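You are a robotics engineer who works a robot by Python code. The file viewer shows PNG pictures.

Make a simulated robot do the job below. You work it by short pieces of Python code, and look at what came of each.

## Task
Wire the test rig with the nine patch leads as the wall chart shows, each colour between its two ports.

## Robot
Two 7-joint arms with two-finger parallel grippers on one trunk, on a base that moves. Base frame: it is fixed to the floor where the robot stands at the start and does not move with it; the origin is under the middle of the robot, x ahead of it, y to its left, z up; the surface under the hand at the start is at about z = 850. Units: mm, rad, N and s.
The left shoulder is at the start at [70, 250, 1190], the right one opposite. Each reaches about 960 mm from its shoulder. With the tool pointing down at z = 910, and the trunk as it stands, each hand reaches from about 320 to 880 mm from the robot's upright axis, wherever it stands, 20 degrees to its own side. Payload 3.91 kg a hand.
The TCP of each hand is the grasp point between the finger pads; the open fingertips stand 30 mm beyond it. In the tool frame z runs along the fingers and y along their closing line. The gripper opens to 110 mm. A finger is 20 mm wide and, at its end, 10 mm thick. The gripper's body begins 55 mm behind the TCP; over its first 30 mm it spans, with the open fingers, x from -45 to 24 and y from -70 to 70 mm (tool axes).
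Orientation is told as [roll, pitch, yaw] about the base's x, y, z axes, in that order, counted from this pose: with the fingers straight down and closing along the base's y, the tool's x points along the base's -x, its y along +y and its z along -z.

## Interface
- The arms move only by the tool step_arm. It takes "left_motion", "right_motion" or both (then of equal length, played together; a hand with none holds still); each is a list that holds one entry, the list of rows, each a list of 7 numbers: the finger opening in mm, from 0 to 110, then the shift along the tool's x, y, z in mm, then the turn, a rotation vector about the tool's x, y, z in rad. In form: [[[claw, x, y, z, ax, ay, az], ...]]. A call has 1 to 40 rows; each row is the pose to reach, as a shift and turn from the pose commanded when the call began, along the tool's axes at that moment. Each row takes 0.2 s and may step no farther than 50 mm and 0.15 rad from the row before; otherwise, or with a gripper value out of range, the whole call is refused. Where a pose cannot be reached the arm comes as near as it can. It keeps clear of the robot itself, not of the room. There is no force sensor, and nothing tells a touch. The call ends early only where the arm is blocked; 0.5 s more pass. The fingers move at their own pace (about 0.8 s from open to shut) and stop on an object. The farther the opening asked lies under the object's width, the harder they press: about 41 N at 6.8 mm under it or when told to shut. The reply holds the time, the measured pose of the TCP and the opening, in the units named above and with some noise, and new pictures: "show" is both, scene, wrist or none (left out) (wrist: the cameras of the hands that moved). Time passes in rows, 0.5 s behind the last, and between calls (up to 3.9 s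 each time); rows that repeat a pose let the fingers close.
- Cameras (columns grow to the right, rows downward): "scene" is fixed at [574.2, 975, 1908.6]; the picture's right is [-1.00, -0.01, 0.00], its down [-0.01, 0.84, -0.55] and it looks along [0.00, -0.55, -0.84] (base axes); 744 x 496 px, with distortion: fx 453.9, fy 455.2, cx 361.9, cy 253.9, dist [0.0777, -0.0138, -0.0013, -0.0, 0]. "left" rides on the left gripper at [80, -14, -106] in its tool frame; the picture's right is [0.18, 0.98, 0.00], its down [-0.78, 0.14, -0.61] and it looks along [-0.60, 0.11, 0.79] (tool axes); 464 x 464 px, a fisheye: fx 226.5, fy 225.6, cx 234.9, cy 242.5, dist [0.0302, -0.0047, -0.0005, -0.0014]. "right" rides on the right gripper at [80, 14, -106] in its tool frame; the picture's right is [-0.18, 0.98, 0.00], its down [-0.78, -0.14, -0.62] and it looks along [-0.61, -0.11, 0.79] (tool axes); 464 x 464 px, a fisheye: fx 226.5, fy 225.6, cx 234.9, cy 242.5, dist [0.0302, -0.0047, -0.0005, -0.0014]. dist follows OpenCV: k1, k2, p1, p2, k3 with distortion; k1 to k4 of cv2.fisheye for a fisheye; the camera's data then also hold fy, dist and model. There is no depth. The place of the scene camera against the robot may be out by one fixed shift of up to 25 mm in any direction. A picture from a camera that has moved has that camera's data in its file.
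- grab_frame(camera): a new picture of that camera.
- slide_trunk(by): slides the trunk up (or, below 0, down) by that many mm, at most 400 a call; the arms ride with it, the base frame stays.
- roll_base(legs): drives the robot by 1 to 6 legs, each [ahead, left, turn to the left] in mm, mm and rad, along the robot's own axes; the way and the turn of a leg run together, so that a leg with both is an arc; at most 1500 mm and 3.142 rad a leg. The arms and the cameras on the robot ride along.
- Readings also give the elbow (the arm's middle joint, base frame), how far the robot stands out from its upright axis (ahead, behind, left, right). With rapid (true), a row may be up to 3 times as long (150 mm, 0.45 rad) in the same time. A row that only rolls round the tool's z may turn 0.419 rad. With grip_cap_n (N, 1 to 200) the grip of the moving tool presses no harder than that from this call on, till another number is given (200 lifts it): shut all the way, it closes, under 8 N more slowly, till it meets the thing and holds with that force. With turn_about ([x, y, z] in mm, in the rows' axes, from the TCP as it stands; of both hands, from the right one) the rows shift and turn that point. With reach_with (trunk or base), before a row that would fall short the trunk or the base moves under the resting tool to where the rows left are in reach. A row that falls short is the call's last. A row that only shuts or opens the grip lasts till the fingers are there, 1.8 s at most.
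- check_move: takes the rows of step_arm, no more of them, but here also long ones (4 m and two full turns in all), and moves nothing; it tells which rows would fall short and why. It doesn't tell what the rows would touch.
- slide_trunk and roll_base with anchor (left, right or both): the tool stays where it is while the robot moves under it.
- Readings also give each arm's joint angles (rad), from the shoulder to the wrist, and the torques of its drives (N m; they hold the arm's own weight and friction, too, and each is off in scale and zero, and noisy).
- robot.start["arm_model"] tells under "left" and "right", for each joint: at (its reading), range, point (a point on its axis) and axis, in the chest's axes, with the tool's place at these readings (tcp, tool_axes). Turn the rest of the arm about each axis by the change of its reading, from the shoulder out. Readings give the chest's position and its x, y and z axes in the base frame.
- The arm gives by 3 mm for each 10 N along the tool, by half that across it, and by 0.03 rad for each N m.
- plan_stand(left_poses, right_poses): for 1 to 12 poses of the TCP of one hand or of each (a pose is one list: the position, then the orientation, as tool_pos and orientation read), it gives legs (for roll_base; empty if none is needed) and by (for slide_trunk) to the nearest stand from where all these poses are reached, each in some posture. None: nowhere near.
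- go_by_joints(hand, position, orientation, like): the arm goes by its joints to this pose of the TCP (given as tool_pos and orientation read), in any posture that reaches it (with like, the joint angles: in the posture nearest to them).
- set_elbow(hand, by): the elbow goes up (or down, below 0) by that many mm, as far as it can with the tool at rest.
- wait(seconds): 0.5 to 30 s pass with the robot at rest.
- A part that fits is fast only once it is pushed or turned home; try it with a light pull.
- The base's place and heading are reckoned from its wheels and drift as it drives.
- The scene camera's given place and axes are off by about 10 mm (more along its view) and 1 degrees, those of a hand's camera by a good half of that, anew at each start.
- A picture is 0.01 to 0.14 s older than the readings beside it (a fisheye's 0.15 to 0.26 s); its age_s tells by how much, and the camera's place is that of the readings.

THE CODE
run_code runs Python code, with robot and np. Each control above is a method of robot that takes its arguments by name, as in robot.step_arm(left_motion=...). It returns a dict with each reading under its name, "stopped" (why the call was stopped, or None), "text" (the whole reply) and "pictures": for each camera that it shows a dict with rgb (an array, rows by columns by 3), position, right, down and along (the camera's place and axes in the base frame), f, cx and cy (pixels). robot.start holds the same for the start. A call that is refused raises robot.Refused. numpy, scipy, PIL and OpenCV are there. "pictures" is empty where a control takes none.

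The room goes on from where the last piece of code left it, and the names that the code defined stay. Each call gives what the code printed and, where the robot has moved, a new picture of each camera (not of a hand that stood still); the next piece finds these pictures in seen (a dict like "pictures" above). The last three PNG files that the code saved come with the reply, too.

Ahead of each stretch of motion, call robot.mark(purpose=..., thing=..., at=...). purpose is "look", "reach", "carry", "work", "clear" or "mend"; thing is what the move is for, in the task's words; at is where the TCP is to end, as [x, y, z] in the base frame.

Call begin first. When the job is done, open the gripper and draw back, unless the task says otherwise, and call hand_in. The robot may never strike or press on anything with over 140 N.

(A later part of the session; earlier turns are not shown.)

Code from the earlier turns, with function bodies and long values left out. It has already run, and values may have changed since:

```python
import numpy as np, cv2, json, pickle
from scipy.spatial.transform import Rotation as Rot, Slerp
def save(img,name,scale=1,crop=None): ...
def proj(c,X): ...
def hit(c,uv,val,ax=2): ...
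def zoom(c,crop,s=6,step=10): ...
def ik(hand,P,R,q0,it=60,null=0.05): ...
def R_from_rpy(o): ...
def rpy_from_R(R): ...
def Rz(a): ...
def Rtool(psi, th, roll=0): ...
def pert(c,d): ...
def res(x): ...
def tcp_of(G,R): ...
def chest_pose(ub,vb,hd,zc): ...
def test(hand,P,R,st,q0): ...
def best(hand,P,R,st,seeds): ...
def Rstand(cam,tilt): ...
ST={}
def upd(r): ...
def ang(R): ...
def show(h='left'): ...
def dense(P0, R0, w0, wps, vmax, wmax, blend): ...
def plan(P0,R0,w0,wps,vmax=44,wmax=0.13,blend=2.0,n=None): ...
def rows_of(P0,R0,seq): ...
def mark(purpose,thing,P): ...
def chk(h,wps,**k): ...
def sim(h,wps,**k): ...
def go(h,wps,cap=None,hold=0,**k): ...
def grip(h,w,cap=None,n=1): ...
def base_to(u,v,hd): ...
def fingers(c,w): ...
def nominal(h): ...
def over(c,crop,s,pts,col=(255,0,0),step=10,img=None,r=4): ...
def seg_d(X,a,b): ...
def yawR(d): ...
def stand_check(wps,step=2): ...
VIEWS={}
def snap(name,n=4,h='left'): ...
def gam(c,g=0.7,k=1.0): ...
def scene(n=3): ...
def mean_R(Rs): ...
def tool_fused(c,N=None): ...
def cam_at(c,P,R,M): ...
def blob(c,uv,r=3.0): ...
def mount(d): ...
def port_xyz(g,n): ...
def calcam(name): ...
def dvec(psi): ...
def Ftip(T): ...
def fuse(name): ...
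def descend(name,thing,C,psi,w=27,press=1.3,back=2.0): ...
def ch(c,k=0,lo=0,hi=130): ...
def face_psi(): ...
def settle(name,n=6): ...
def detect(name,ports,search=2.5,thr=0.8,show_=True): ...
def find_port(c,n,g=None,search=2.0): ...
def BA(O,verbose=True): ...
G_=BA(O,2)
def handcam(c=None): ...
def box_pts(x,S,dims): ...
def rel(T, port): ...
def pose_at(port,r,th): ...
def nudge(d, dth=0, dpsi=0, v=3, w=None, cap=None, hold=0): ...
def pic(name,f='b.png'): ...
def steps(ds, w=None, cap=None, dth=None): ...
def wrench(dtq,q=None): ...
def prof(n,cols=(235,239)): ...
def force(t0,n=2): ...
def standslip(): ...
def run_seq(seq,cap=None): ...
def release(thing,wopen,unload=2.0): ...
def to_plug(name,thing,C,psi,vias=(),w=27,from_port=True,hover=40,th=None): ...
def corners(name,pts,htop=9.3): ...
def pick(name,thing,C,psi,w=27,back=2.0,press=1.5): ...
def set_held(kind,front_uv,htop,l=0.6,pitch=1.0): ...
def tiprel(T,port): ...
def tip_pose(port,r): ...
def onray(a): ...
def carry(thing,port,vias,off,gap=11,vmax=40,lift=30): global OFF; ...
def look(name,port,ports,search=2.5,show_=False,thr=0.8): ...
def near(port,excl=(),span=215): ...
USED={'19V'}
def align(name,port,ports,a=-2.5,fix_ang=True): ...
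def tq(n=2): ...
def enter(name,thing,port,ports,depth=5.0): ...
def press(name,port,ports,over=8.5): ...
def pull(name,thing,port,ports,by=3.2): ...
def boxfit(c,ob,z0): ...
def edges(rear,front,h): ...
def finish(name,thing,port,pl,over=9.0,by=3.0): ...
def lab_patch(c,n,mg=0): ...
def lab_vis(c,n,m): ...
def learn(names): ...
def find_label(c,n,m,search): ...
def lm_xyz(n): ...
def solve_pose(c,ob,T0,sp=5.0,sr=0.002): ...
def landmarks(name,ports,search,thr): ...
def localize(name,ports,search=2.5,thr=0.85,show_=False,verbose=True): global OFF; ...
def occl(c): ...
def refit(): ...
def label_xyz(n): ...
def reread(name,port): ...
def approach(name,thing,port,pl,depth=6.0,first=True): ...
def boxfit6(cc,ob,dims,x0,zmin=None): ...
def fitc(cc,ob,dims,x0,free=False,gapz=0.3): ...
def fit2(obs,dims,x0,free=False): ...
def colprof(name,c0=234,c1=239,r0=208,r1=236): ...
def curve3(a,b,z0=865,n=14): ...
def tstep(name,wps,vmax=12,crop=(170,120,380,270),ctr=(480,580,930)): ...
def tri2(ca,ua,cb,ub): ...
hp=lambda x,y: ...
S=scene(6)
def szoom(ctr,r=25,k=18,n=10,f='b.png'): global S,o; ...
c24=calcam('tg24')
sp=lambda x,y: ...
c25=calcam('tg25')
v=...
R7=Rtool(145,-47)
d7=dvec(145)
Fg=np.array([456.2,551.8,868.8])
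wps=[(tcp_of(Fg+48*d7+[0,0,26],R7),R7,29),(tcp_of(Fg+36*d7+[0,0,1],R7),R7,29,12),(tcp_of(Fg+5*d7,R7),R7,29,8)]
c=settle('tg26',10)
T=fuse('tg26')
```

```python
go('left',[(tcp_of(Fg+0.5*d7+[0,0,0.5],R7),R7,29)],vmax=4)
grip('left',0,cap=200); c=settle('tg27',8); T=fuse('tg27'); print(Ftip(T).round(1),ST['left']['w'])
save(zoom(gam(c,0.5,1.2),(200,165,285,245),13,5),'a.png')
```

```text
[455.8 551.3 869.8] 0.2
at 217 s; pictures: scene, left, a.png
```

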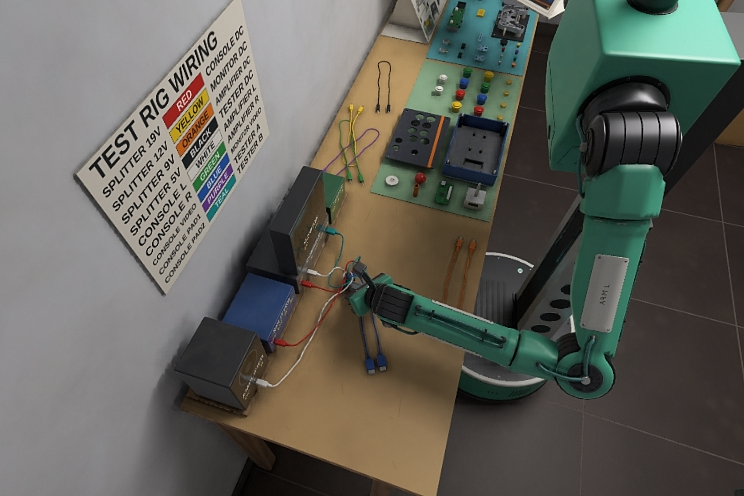

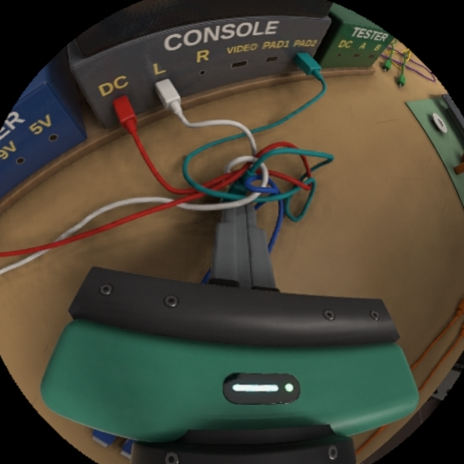

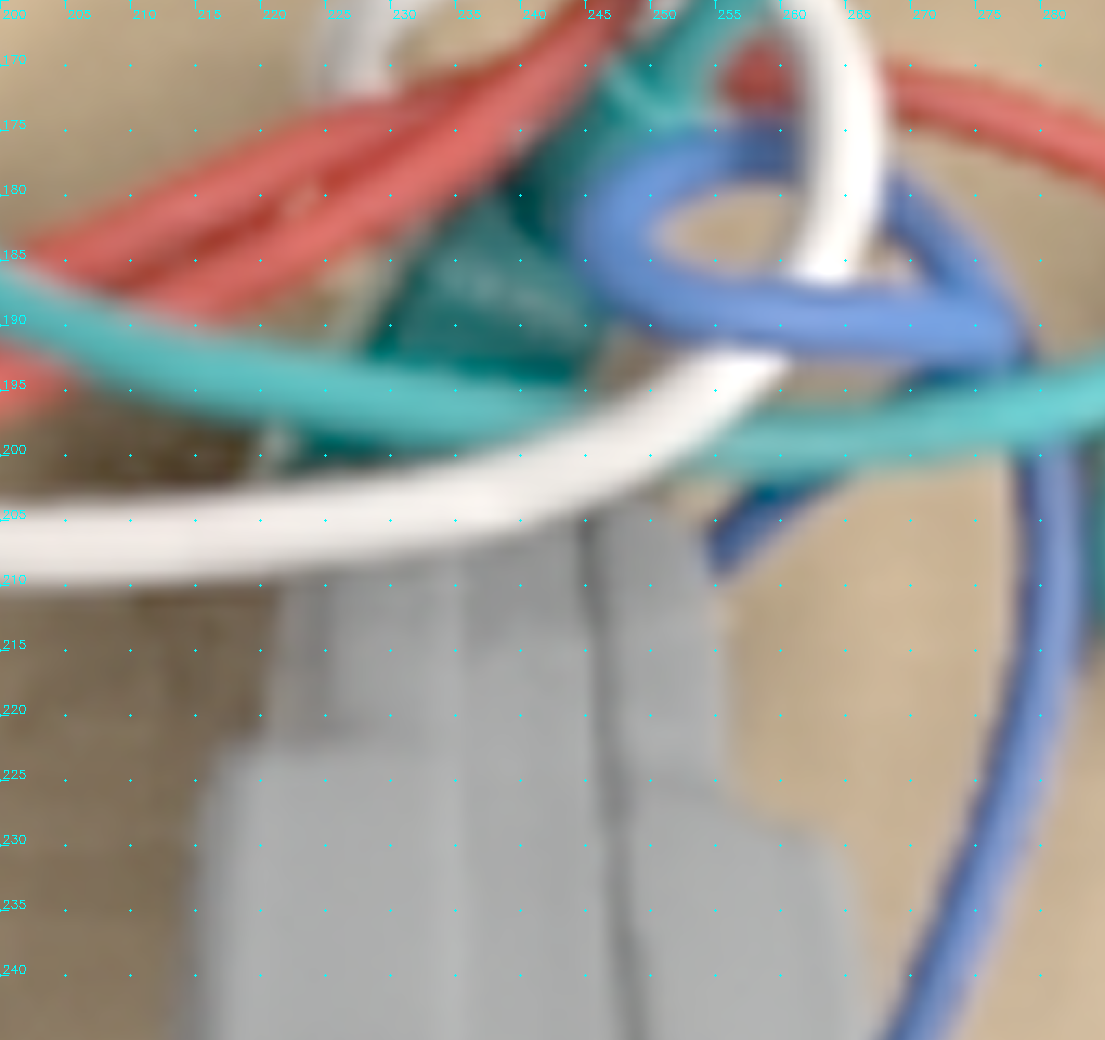

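```python
mark('mend','teal lead, second plug',tcp_of(Fg-10*d7,Rtool(145,-60)))
R8=Rtool(145,-60)
wps=[(tcp_of(Fg+3*d7+[0,0,-0.5],R8),R8,32)]
sim('left',wps); go('left',wps,vmax=10); show()
c=settle('tg28',10); T=fuse('tg28'); print(Ftip(T).round(1),ST['left']['w'])
save(zoom(gam(c,0.5,1.2),(195,165,285,250),12,5),'a.png')
```

```text
sim rows 4 q end [-0.21  0.58  0.01  1.73  1.46 -0.8   2.04] min margin 0.64 err 0.0
left t 218.5 P [430.6 570.4 884.2] G [451.9 555.5 869.1] psi,th,roll [144.81 -59.82  -0.12] w 31.8 q [-0.22  0.64 -0.03  1.75  1.49 -0.74  2.06] el [ -72.  641. 1029.] chest z 1351.0
[452.1 554.2 868.9] 31.8
at 219 s; pictures: scene, left, a.png
```

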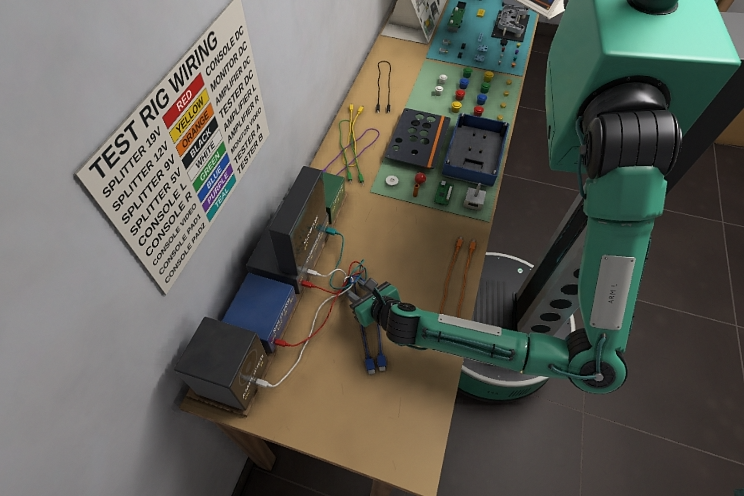

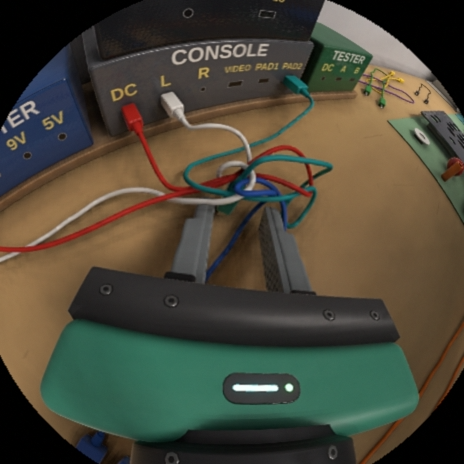

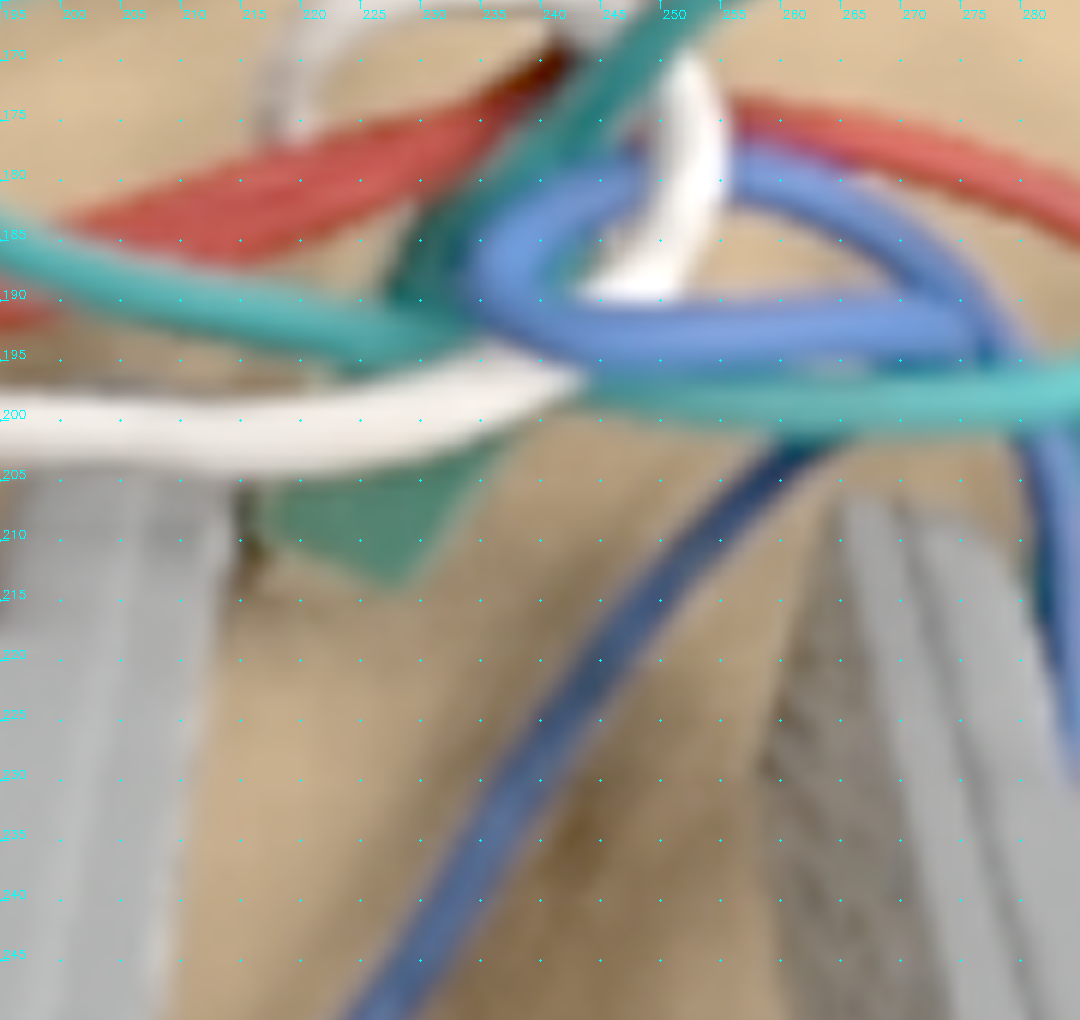

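```python
c28=calcam('tg28'); c27=calcam('tg27'); c26=calcam('tg26')
def relF(X,name='tg28'):
    T=G_['T'].get(name) or tool_fused(VIEWS[name]); return (T[1].T@(X-Ftip(T))).round(1)
for n,cam,uv,zs in (('28 front R',c28,(228,214),(854,858,862)),('28 front L',c28,(217,209),(854,858,862)),('28 rear',c28,(232,189),(874,878,882)),('26 nose',c26,(229.5,221),(850,852)),('26 front',c26,(234,214.5),(857,860)),('27 rear',c27,(238,188),(874,878,882))):
    for z in zs:
        X=hit(cam,[uv],z)[0]; print(n,z,X.round(1),relF(X))
print(tri2(c28,np.array([234,186.]),c27,np.array([242,183.])))
szoom((460,545,870),26,18); save(zoom(gam(VIEWS['tg28'],0.4,1.3),(205,180,250,222),24,5),'a.png')
```

```text
28 front R 854 [461.2 553.7 854. ] [-9.  -4.8 14.2]
28 front R 858 [459.5 555.2 858. ] [-6.7 -5.1 10.2]
28 front R 862 [457.8 556.8 862. ] [-4.4 -5.3  6.3]
28 front L 854 [468.6 559.2 854. ] [ -7.6 -13.5  16.7]
28 front L 858 [466.8 560.6 858. ] [ -5.3 -13.6  12.7]
28 front L 862 [464.9 562.  862. ] [ -3.  -13.7   8.7]
28 rear 874 [469.2 548.9 874. ] [12.9 -5.5 12.1]
28 rear 878 [467.  550.9 878. ] [14.9 -5.8  7.6]
28 rear 882 [464.9 552.8 882. ] [17.  -6.1  3.1]
26 nose 850 [454.  556.8 850. ] [-16.3  -3.1   9.6]
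26 nose 852 [453.6 557.2 852. ] [-14.9  -3.3   8.1]
26 front 857 [455.7 553.  857. ] [-8.5 -1.   9.2]
26 front 860 [455.2 553.7 860. ] [-6.3 -1.3  6.9]
27 rear 874 [471.5 542.4 874. ] [15.8 -1.5 17. ]
27 rear 878 [470.3 543.7 878. ] [18.3 -1.9 13.5]
27 rear 882 [469.1 545.1 882. ] [20.9 -2.3  9.9]
(array([482.2, 529.8, 848.9]), array([ 5.7,  0.7, -2.7, -0.4]))
at 219 s; pictures: b.png, a.png
```

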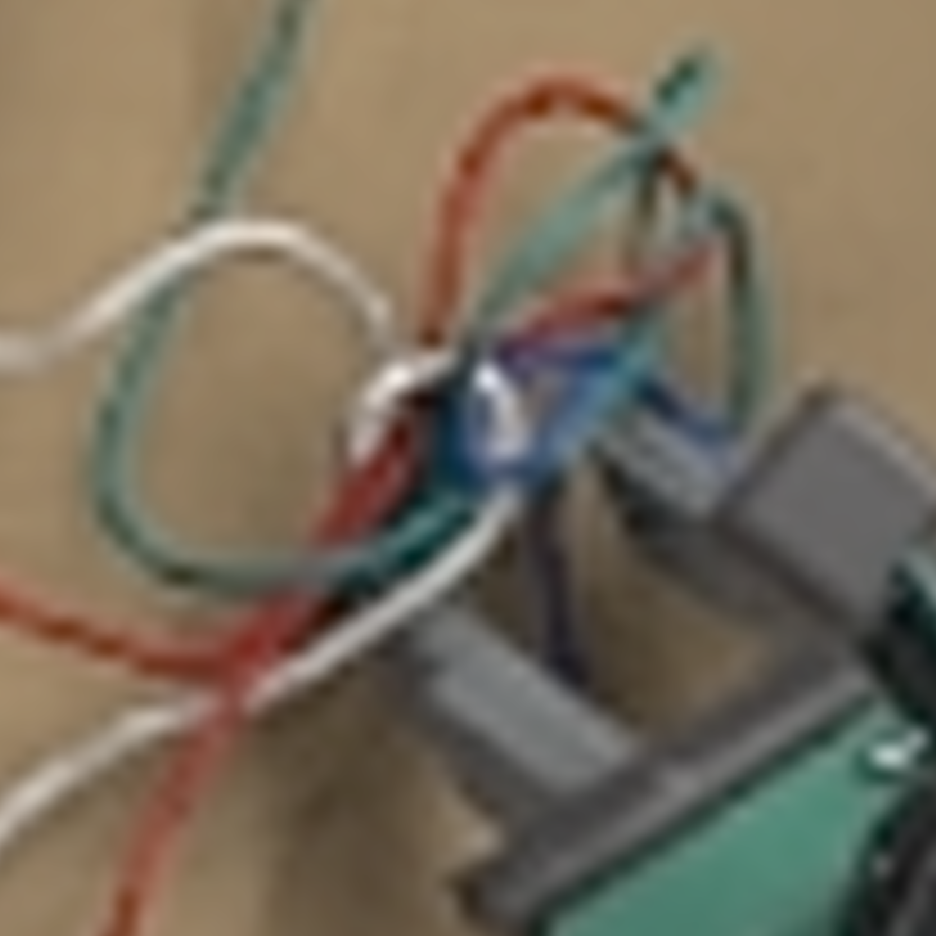

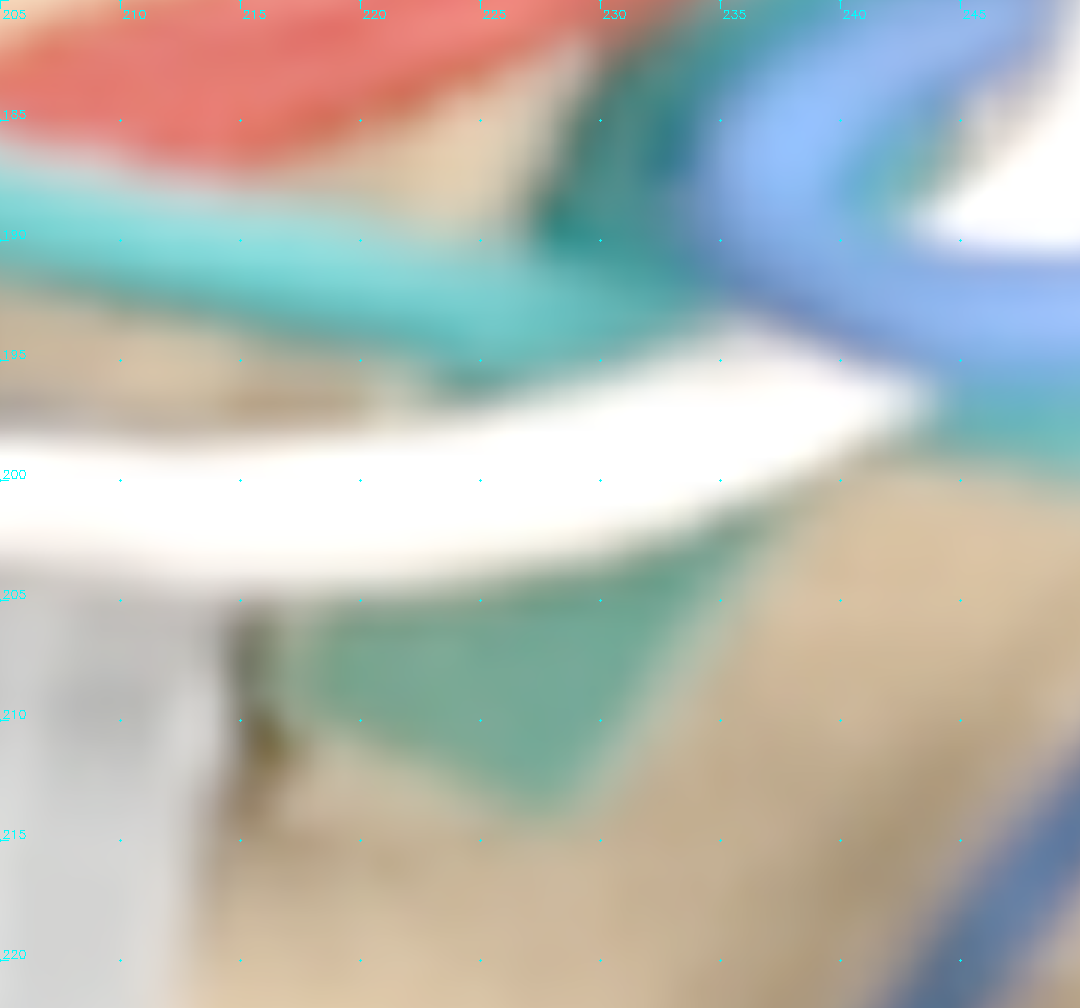

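```python
T=fuse('tg28'); F0=Ftip(T); yl=R8[:,1]
F1=F0-7.5*yl+[0,0,-4.8]; F2=F1-19*d7
go('left',[(tcp_of(F1-2*d7,R8),R8,30),(tcp_of(F2,R8),R8,30)],vmax=5,blend=2.0); show()
c=snap('tg29',10); T=fuse('tg29'); print(Ftip(T).round(1),ST['left']['w'])
save(zoom(gam(c,0.5,1.2),(195,165,285,250),12,5),'a.png'); szoom((460,545,870),26,18)
```

```text
left t 220.9 P [450.9 564.  878.3] G [472.3 549.1 863.4] psi,th,roll [144.98 -60.16  -0.14] w 30.9 q [-0.17  0.61 -0.06  1.7   1.48 -0.74  2.06] el [ -52.  637. 1024.] chest z 1351.0
[472.2 549.4 863.7] 30.9
at 221 s; pictures: scene, left, a.png, b.png
```

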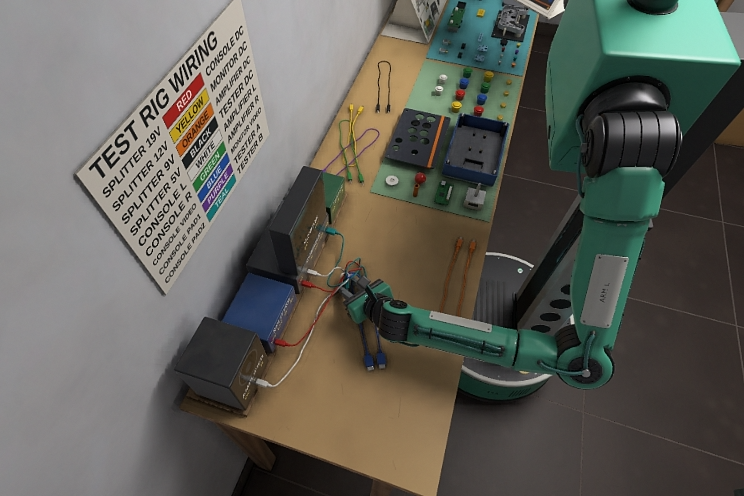

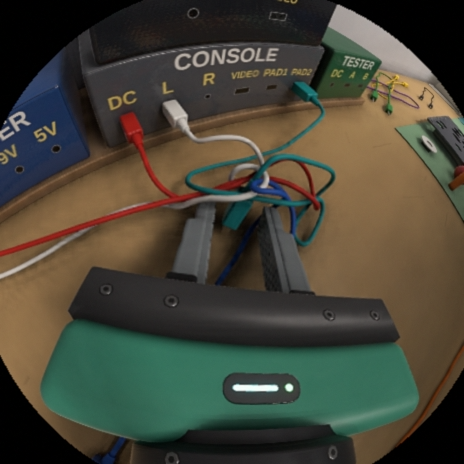

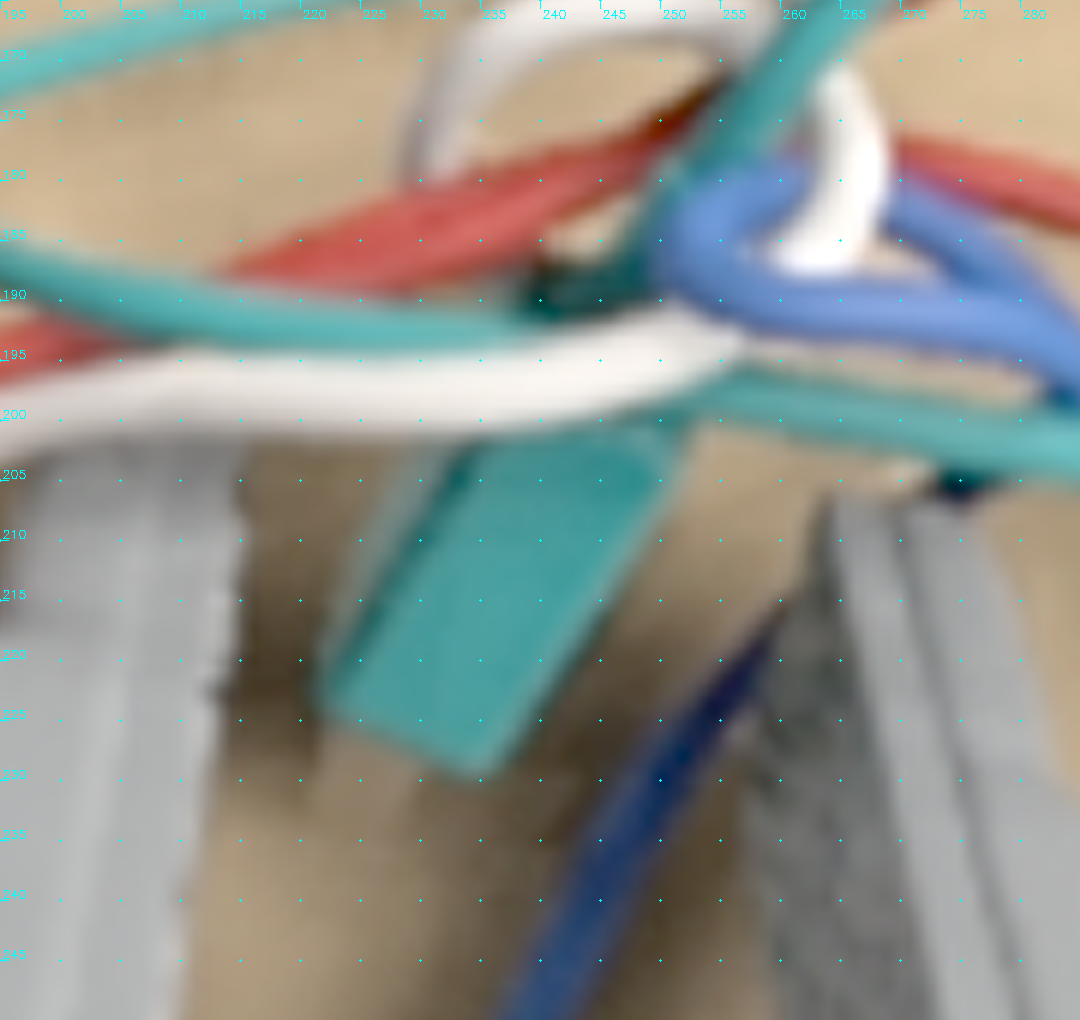

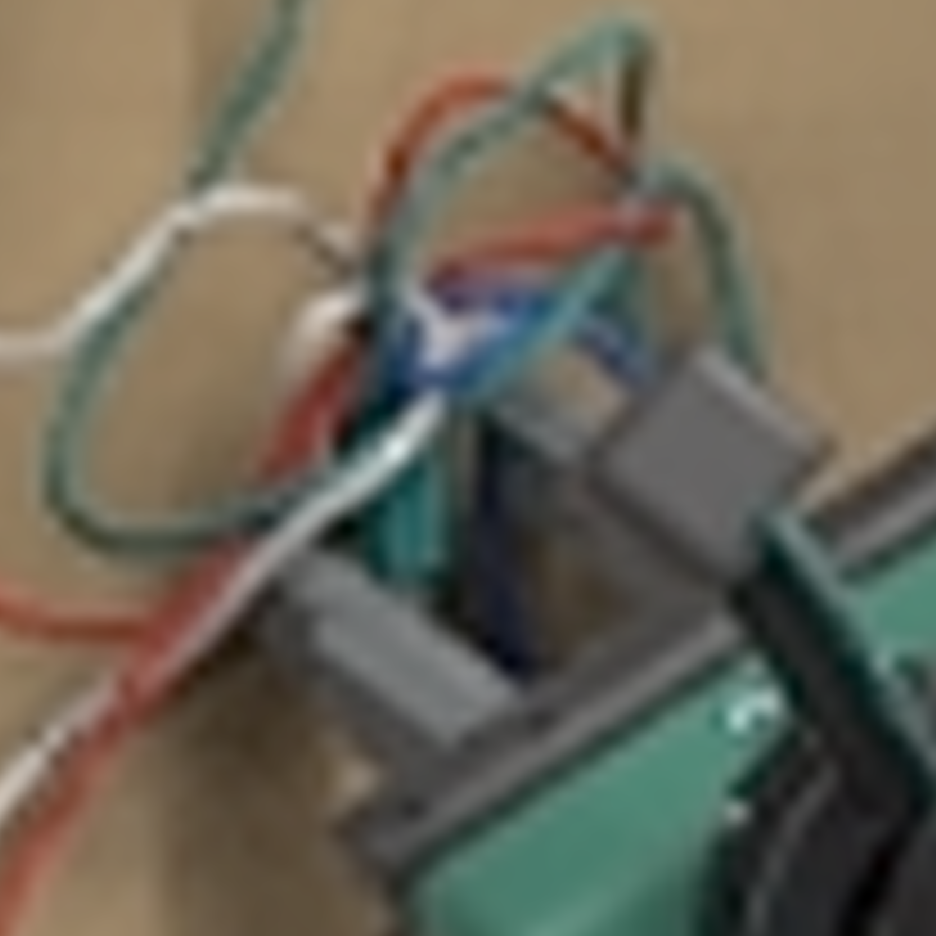

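```python
grip('left',0,cap=200); c=settle('tg30',8); T=fuse('tg30'); print(Ftip(T).round(1),ST['left']['w'])
save(zoom(gam(c,0.5,1.2),(195,165,285,250),12,5),'a.png')
```

```text
[472.2 548.4 864.6] 9.9
at 222 s; pictures: scene, left, a.png
```

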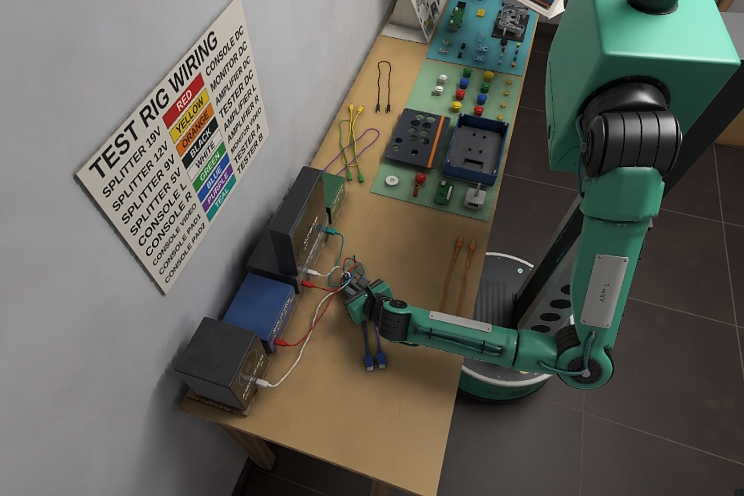

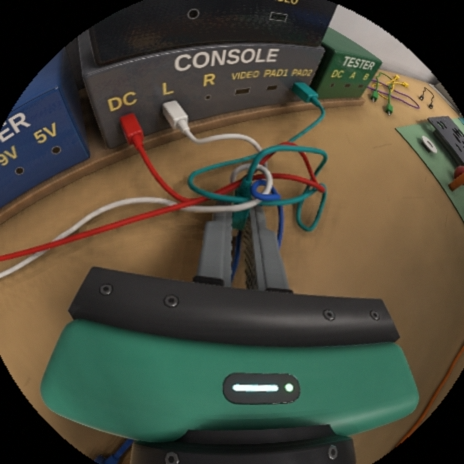

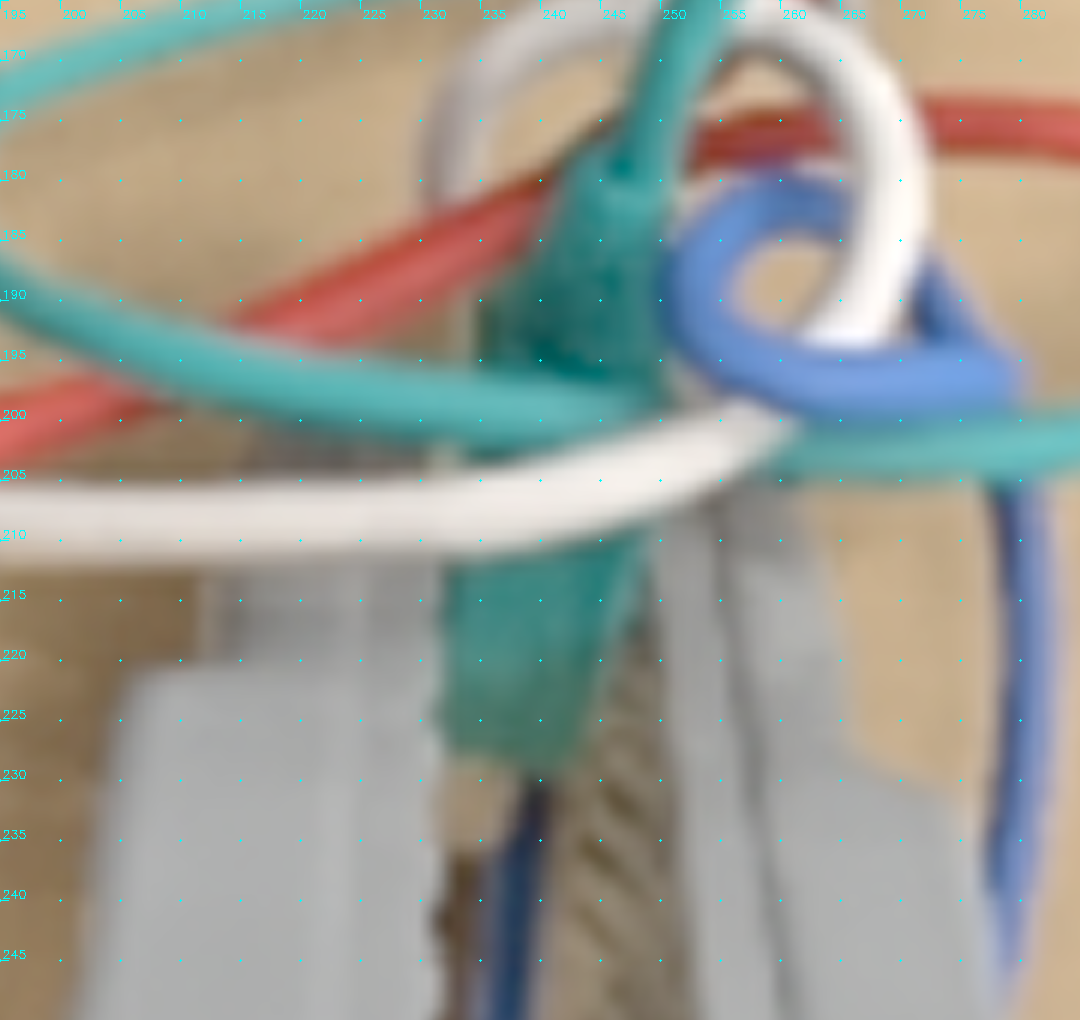

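```python
t0=tq()
wps=[(tcp_of([455,561,866],Rtool(145,-55)),Rtool(145,-55),0,8),(tcp_of([430,574,869],Rtool(150,-30)),Rtool(150,-30),0,12),(tcp_of([395,572,878],Rtool(156,-5)),Rtool(156,-5),0),(tcp_of([355,556,888],Rtool(158,2)),Rtool(158,2),0)]
sim('left',wps,vmax=14); mark('mend','teal lead, second plug',[295,520,890]); go('left',wps,vmax=14); show()
c=settle('tg31',6); T=fuse('tg31'); print(Ftip(T).round(1),ST['left']['w'])
save(zoom(gam(c,0.55),(130,30,370,250),4.8,0),'a.png'); szoom((440,545,870),42,11)
```

```text
sim rows 15 q end [ 0.    0.27  0.04  2.02  0.29 -2.01  2.68] min margin 0.00 err 6.7
left t 225.7 P [357.  555.7 916.1] G [356.  556.1 886.1] psi,th,roll [158.07   2.06  -0.11] w 9.9 q [ 0.02  0.58 -0.19  2.02  0.59 -1.91  3.01] el [  13.  634. 1013.] chest z 1349.0
[355.9 556.1 886.7] 9.9
at 226 s; pictures: scene, left, a.png, b.png
```

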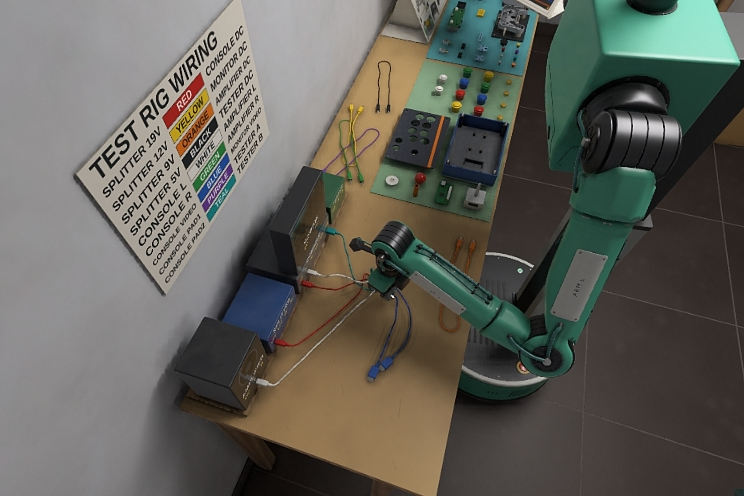

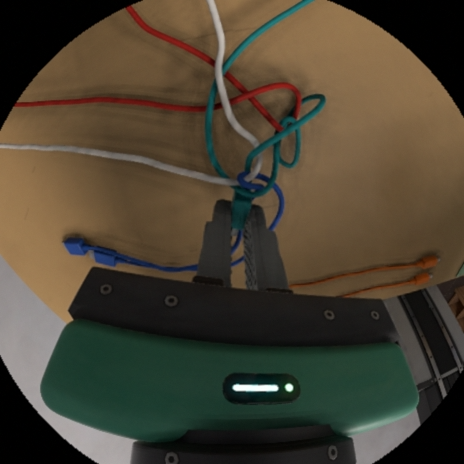

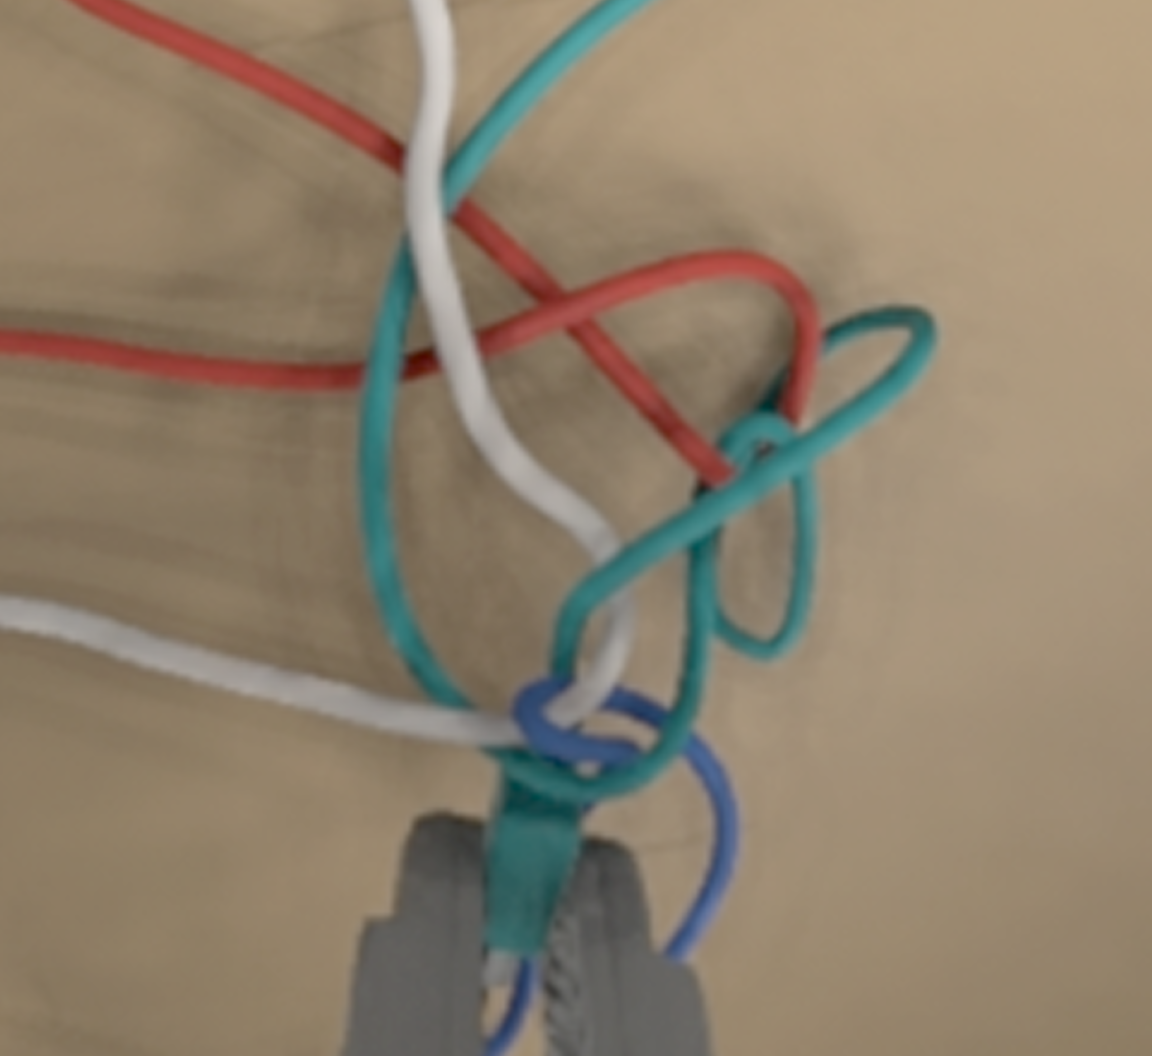

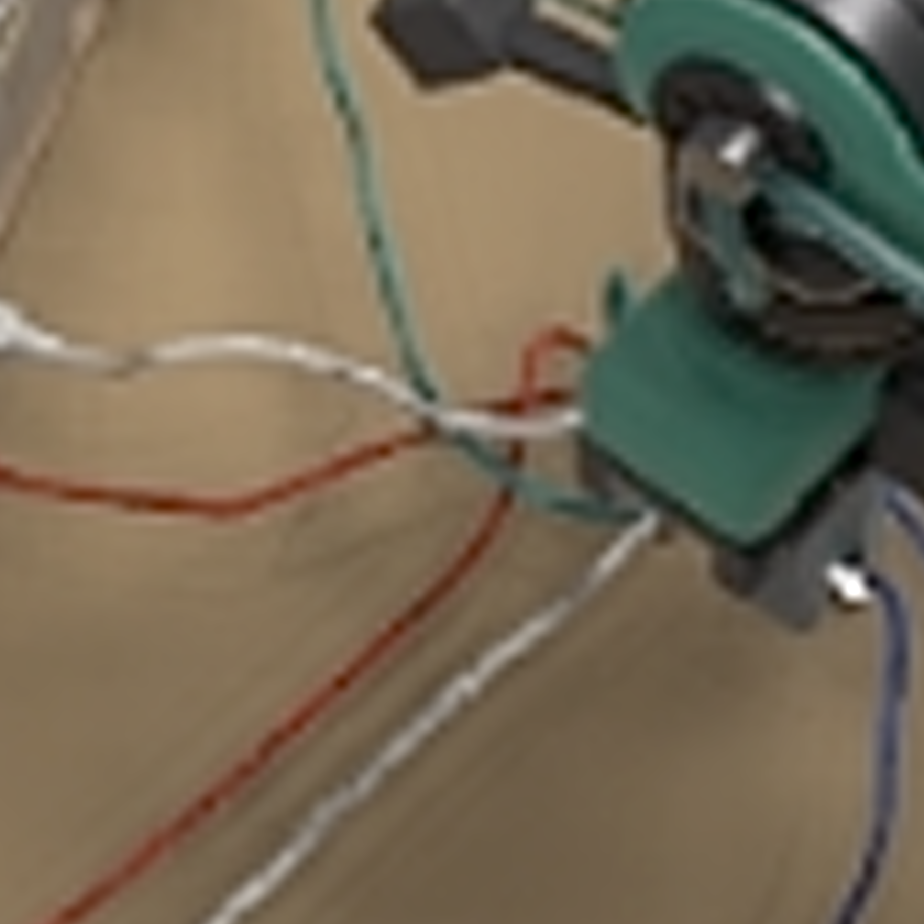

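```python
t0=tq()
wps=[(tcp_of([325,541,890],Rtool(148,0)),Rtool(148,0),0),(tcp_of([300,527,892],Rtool(142,-2)),Rtool(142,-2),0)]
sim('left',wps,vmax=9); go('left',wps,vmax=9); show()
c=settle('tg32',6); T=fuse('tg32'); print(Ftip(T).round(1),ST['left']['w'],force(t0))
save(zoom(gam(c,0.55),(110,10,350,250),4.8,0),'a.png'); szoom((440,545,870),60,8)
```

```text
sim rows 10 q end [-0.18  0.33  0.03  2.2   0.39 -1.97  2.51] min margin 0.02 err 0.0
left t 228.6 P [299.4 528.1 922.1] G [300.3 527.5 892.1] psi,th,roll [142.22  -2.01  -0.23] w 9.9 q [-0.15  0.66 -0.18  2.21  0.64 -1.79  2.85] el [ -46.  652. 1035.] chest z 1350.0
[300.8 526.9 892.5] 9.9 [-3.3 -1.1 -3. ]
at 230 s; pictures: scene, left, a.png, b.png
```

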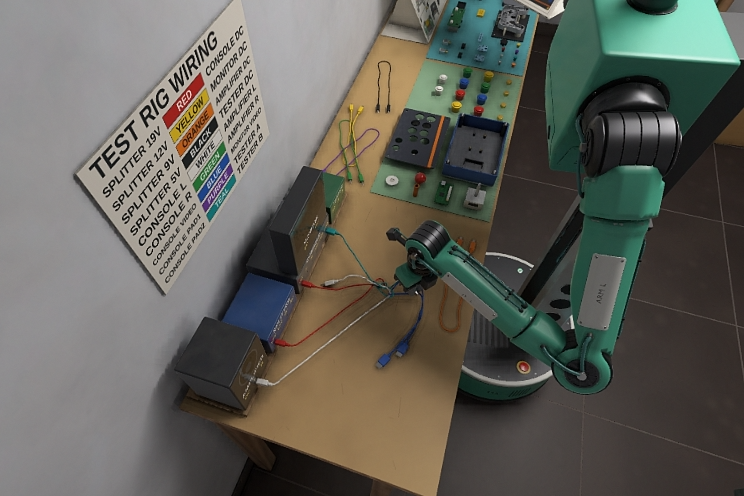

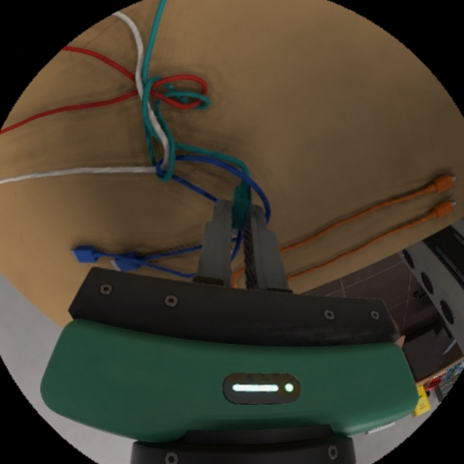

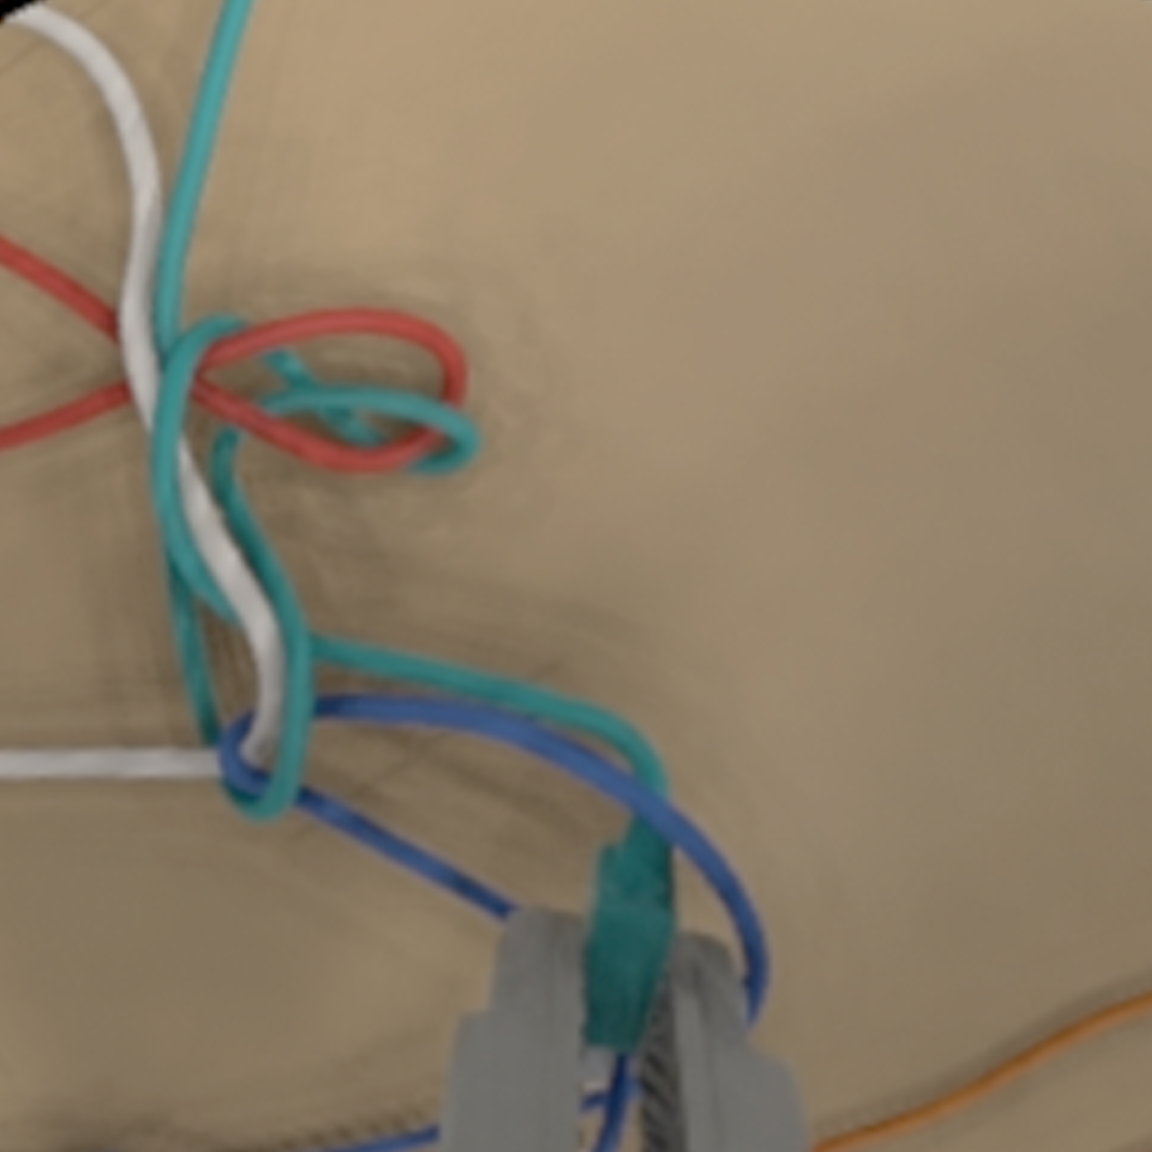

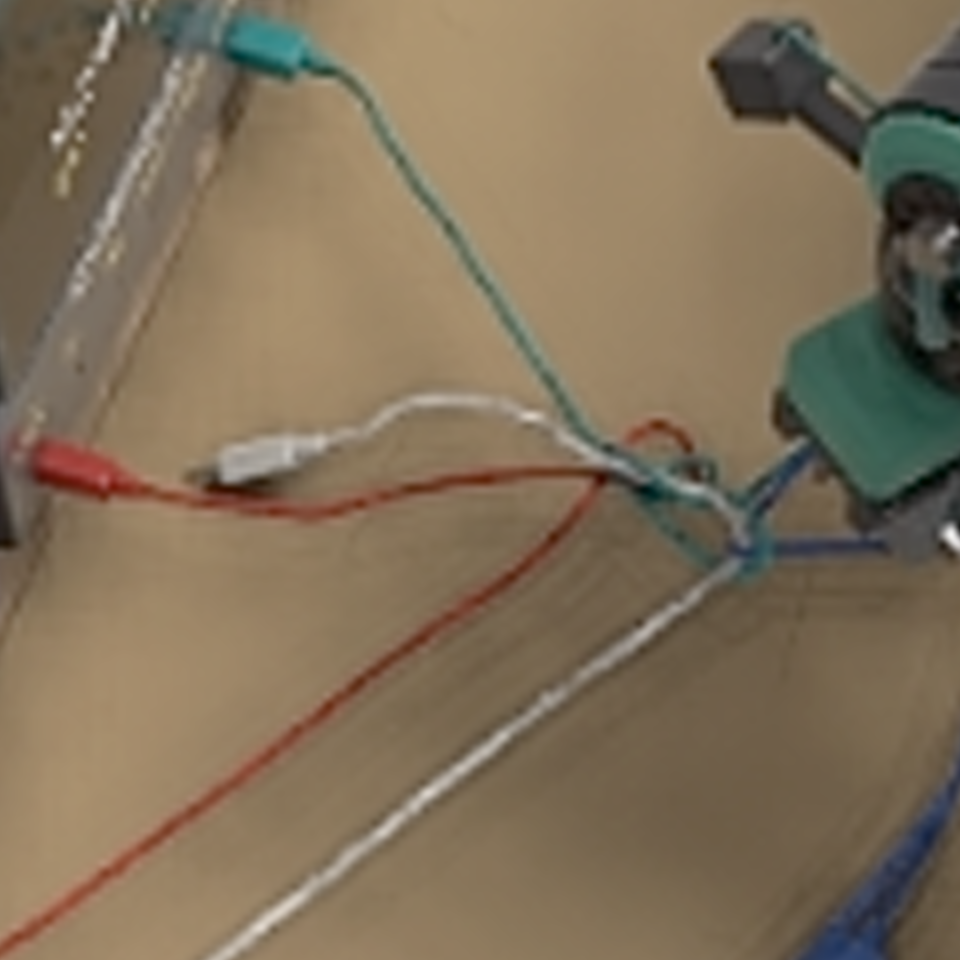

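```python
USED.discard('conL')
def Rroll(psi,th,ro): return Rot.from_rotvec(np.radians(ro)*dvec(psi)).as_matrix()@Rtool(psi,th)
Rr=Rroll(128,12,-40); print('right side (-y) points',(-Rr[:,1]).round(2))
t0=tq()
wps=[(tcp_of([305,480,893],Rtool(135,2)),Rtool(135,2),0),(tcp_of([318,425,888],Rroll(130,8,-20)),Rroll(130,8,-20),0)]
sim('left',wps+[(tcp_of([325,432,865],Rr),Rr,0)],vmax=12)
for psi in (-130,-160,-180,-200):
    R=Rtool(psi,20); print(psi,end=' '); sim('left',[(tcp_of([330,430,930],Rtool(p,10)),Rtool(p,10),28) for p in (90,0,-90)]+[(tcp_of([325,432,855],R),R,28)])
mark('mend','teal lead, second plug',tcp_of([325,432,865],Rr)); go('left',wps,vmax=12); show()
c=settle('tg33',6); T=fuse('tg33'); print(Ftip(T).round(1),ST['left']['w'],force(t0))
save(zoom(gam(c,0.55),(20,30,300,280),4.2,0),'a.png'); szoom((440,500,870),60,8)
```

```text
right side (-y) points [0.6  0.47 0.64]
sim rows 15 q end [-0.41 -0.06 -0.37  2.14 -0.84 -1.43  2.42] min margin 0.01 err 0.0
-130 sim rows 39 q end [ 0.85  0.96 -1.51  1.95  1.34 -1.19 -1.48] min margin 0.00 err 0.4
-160 sim rows 43 q end [ 0.93  0.87 -1.58  1.91  1.34 -1.35 -1.91] min margin 0.00 err 0.4
-180 sim rows 46 q end [ 0.99  0.81 -1.66  1.9   1.31 -1.43 -2.17] min margin 0.00 err 0.4
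-200 sim rows 49 q end [ 1.07  0.76 -1.77  1.92  1.26 -1.47 -2.41] min margin 0.00 err 0.3
left t 232.9 P [311.2 416.8 916.1] G [316.4 426.5 888.2] psi,th,roll [129.6    7.94 -20.16] w 9.9 q [-0.02  0.45 -0.67  2.25 -0.04 -1.96  2.83] el [ -0. 575. 983.] chest z 1350.0
[316.4 426.6 888.2] 9.9 [ 2.  -5.   3.9]
at 233 s; pictures: scene, left, a.png, b.png
```

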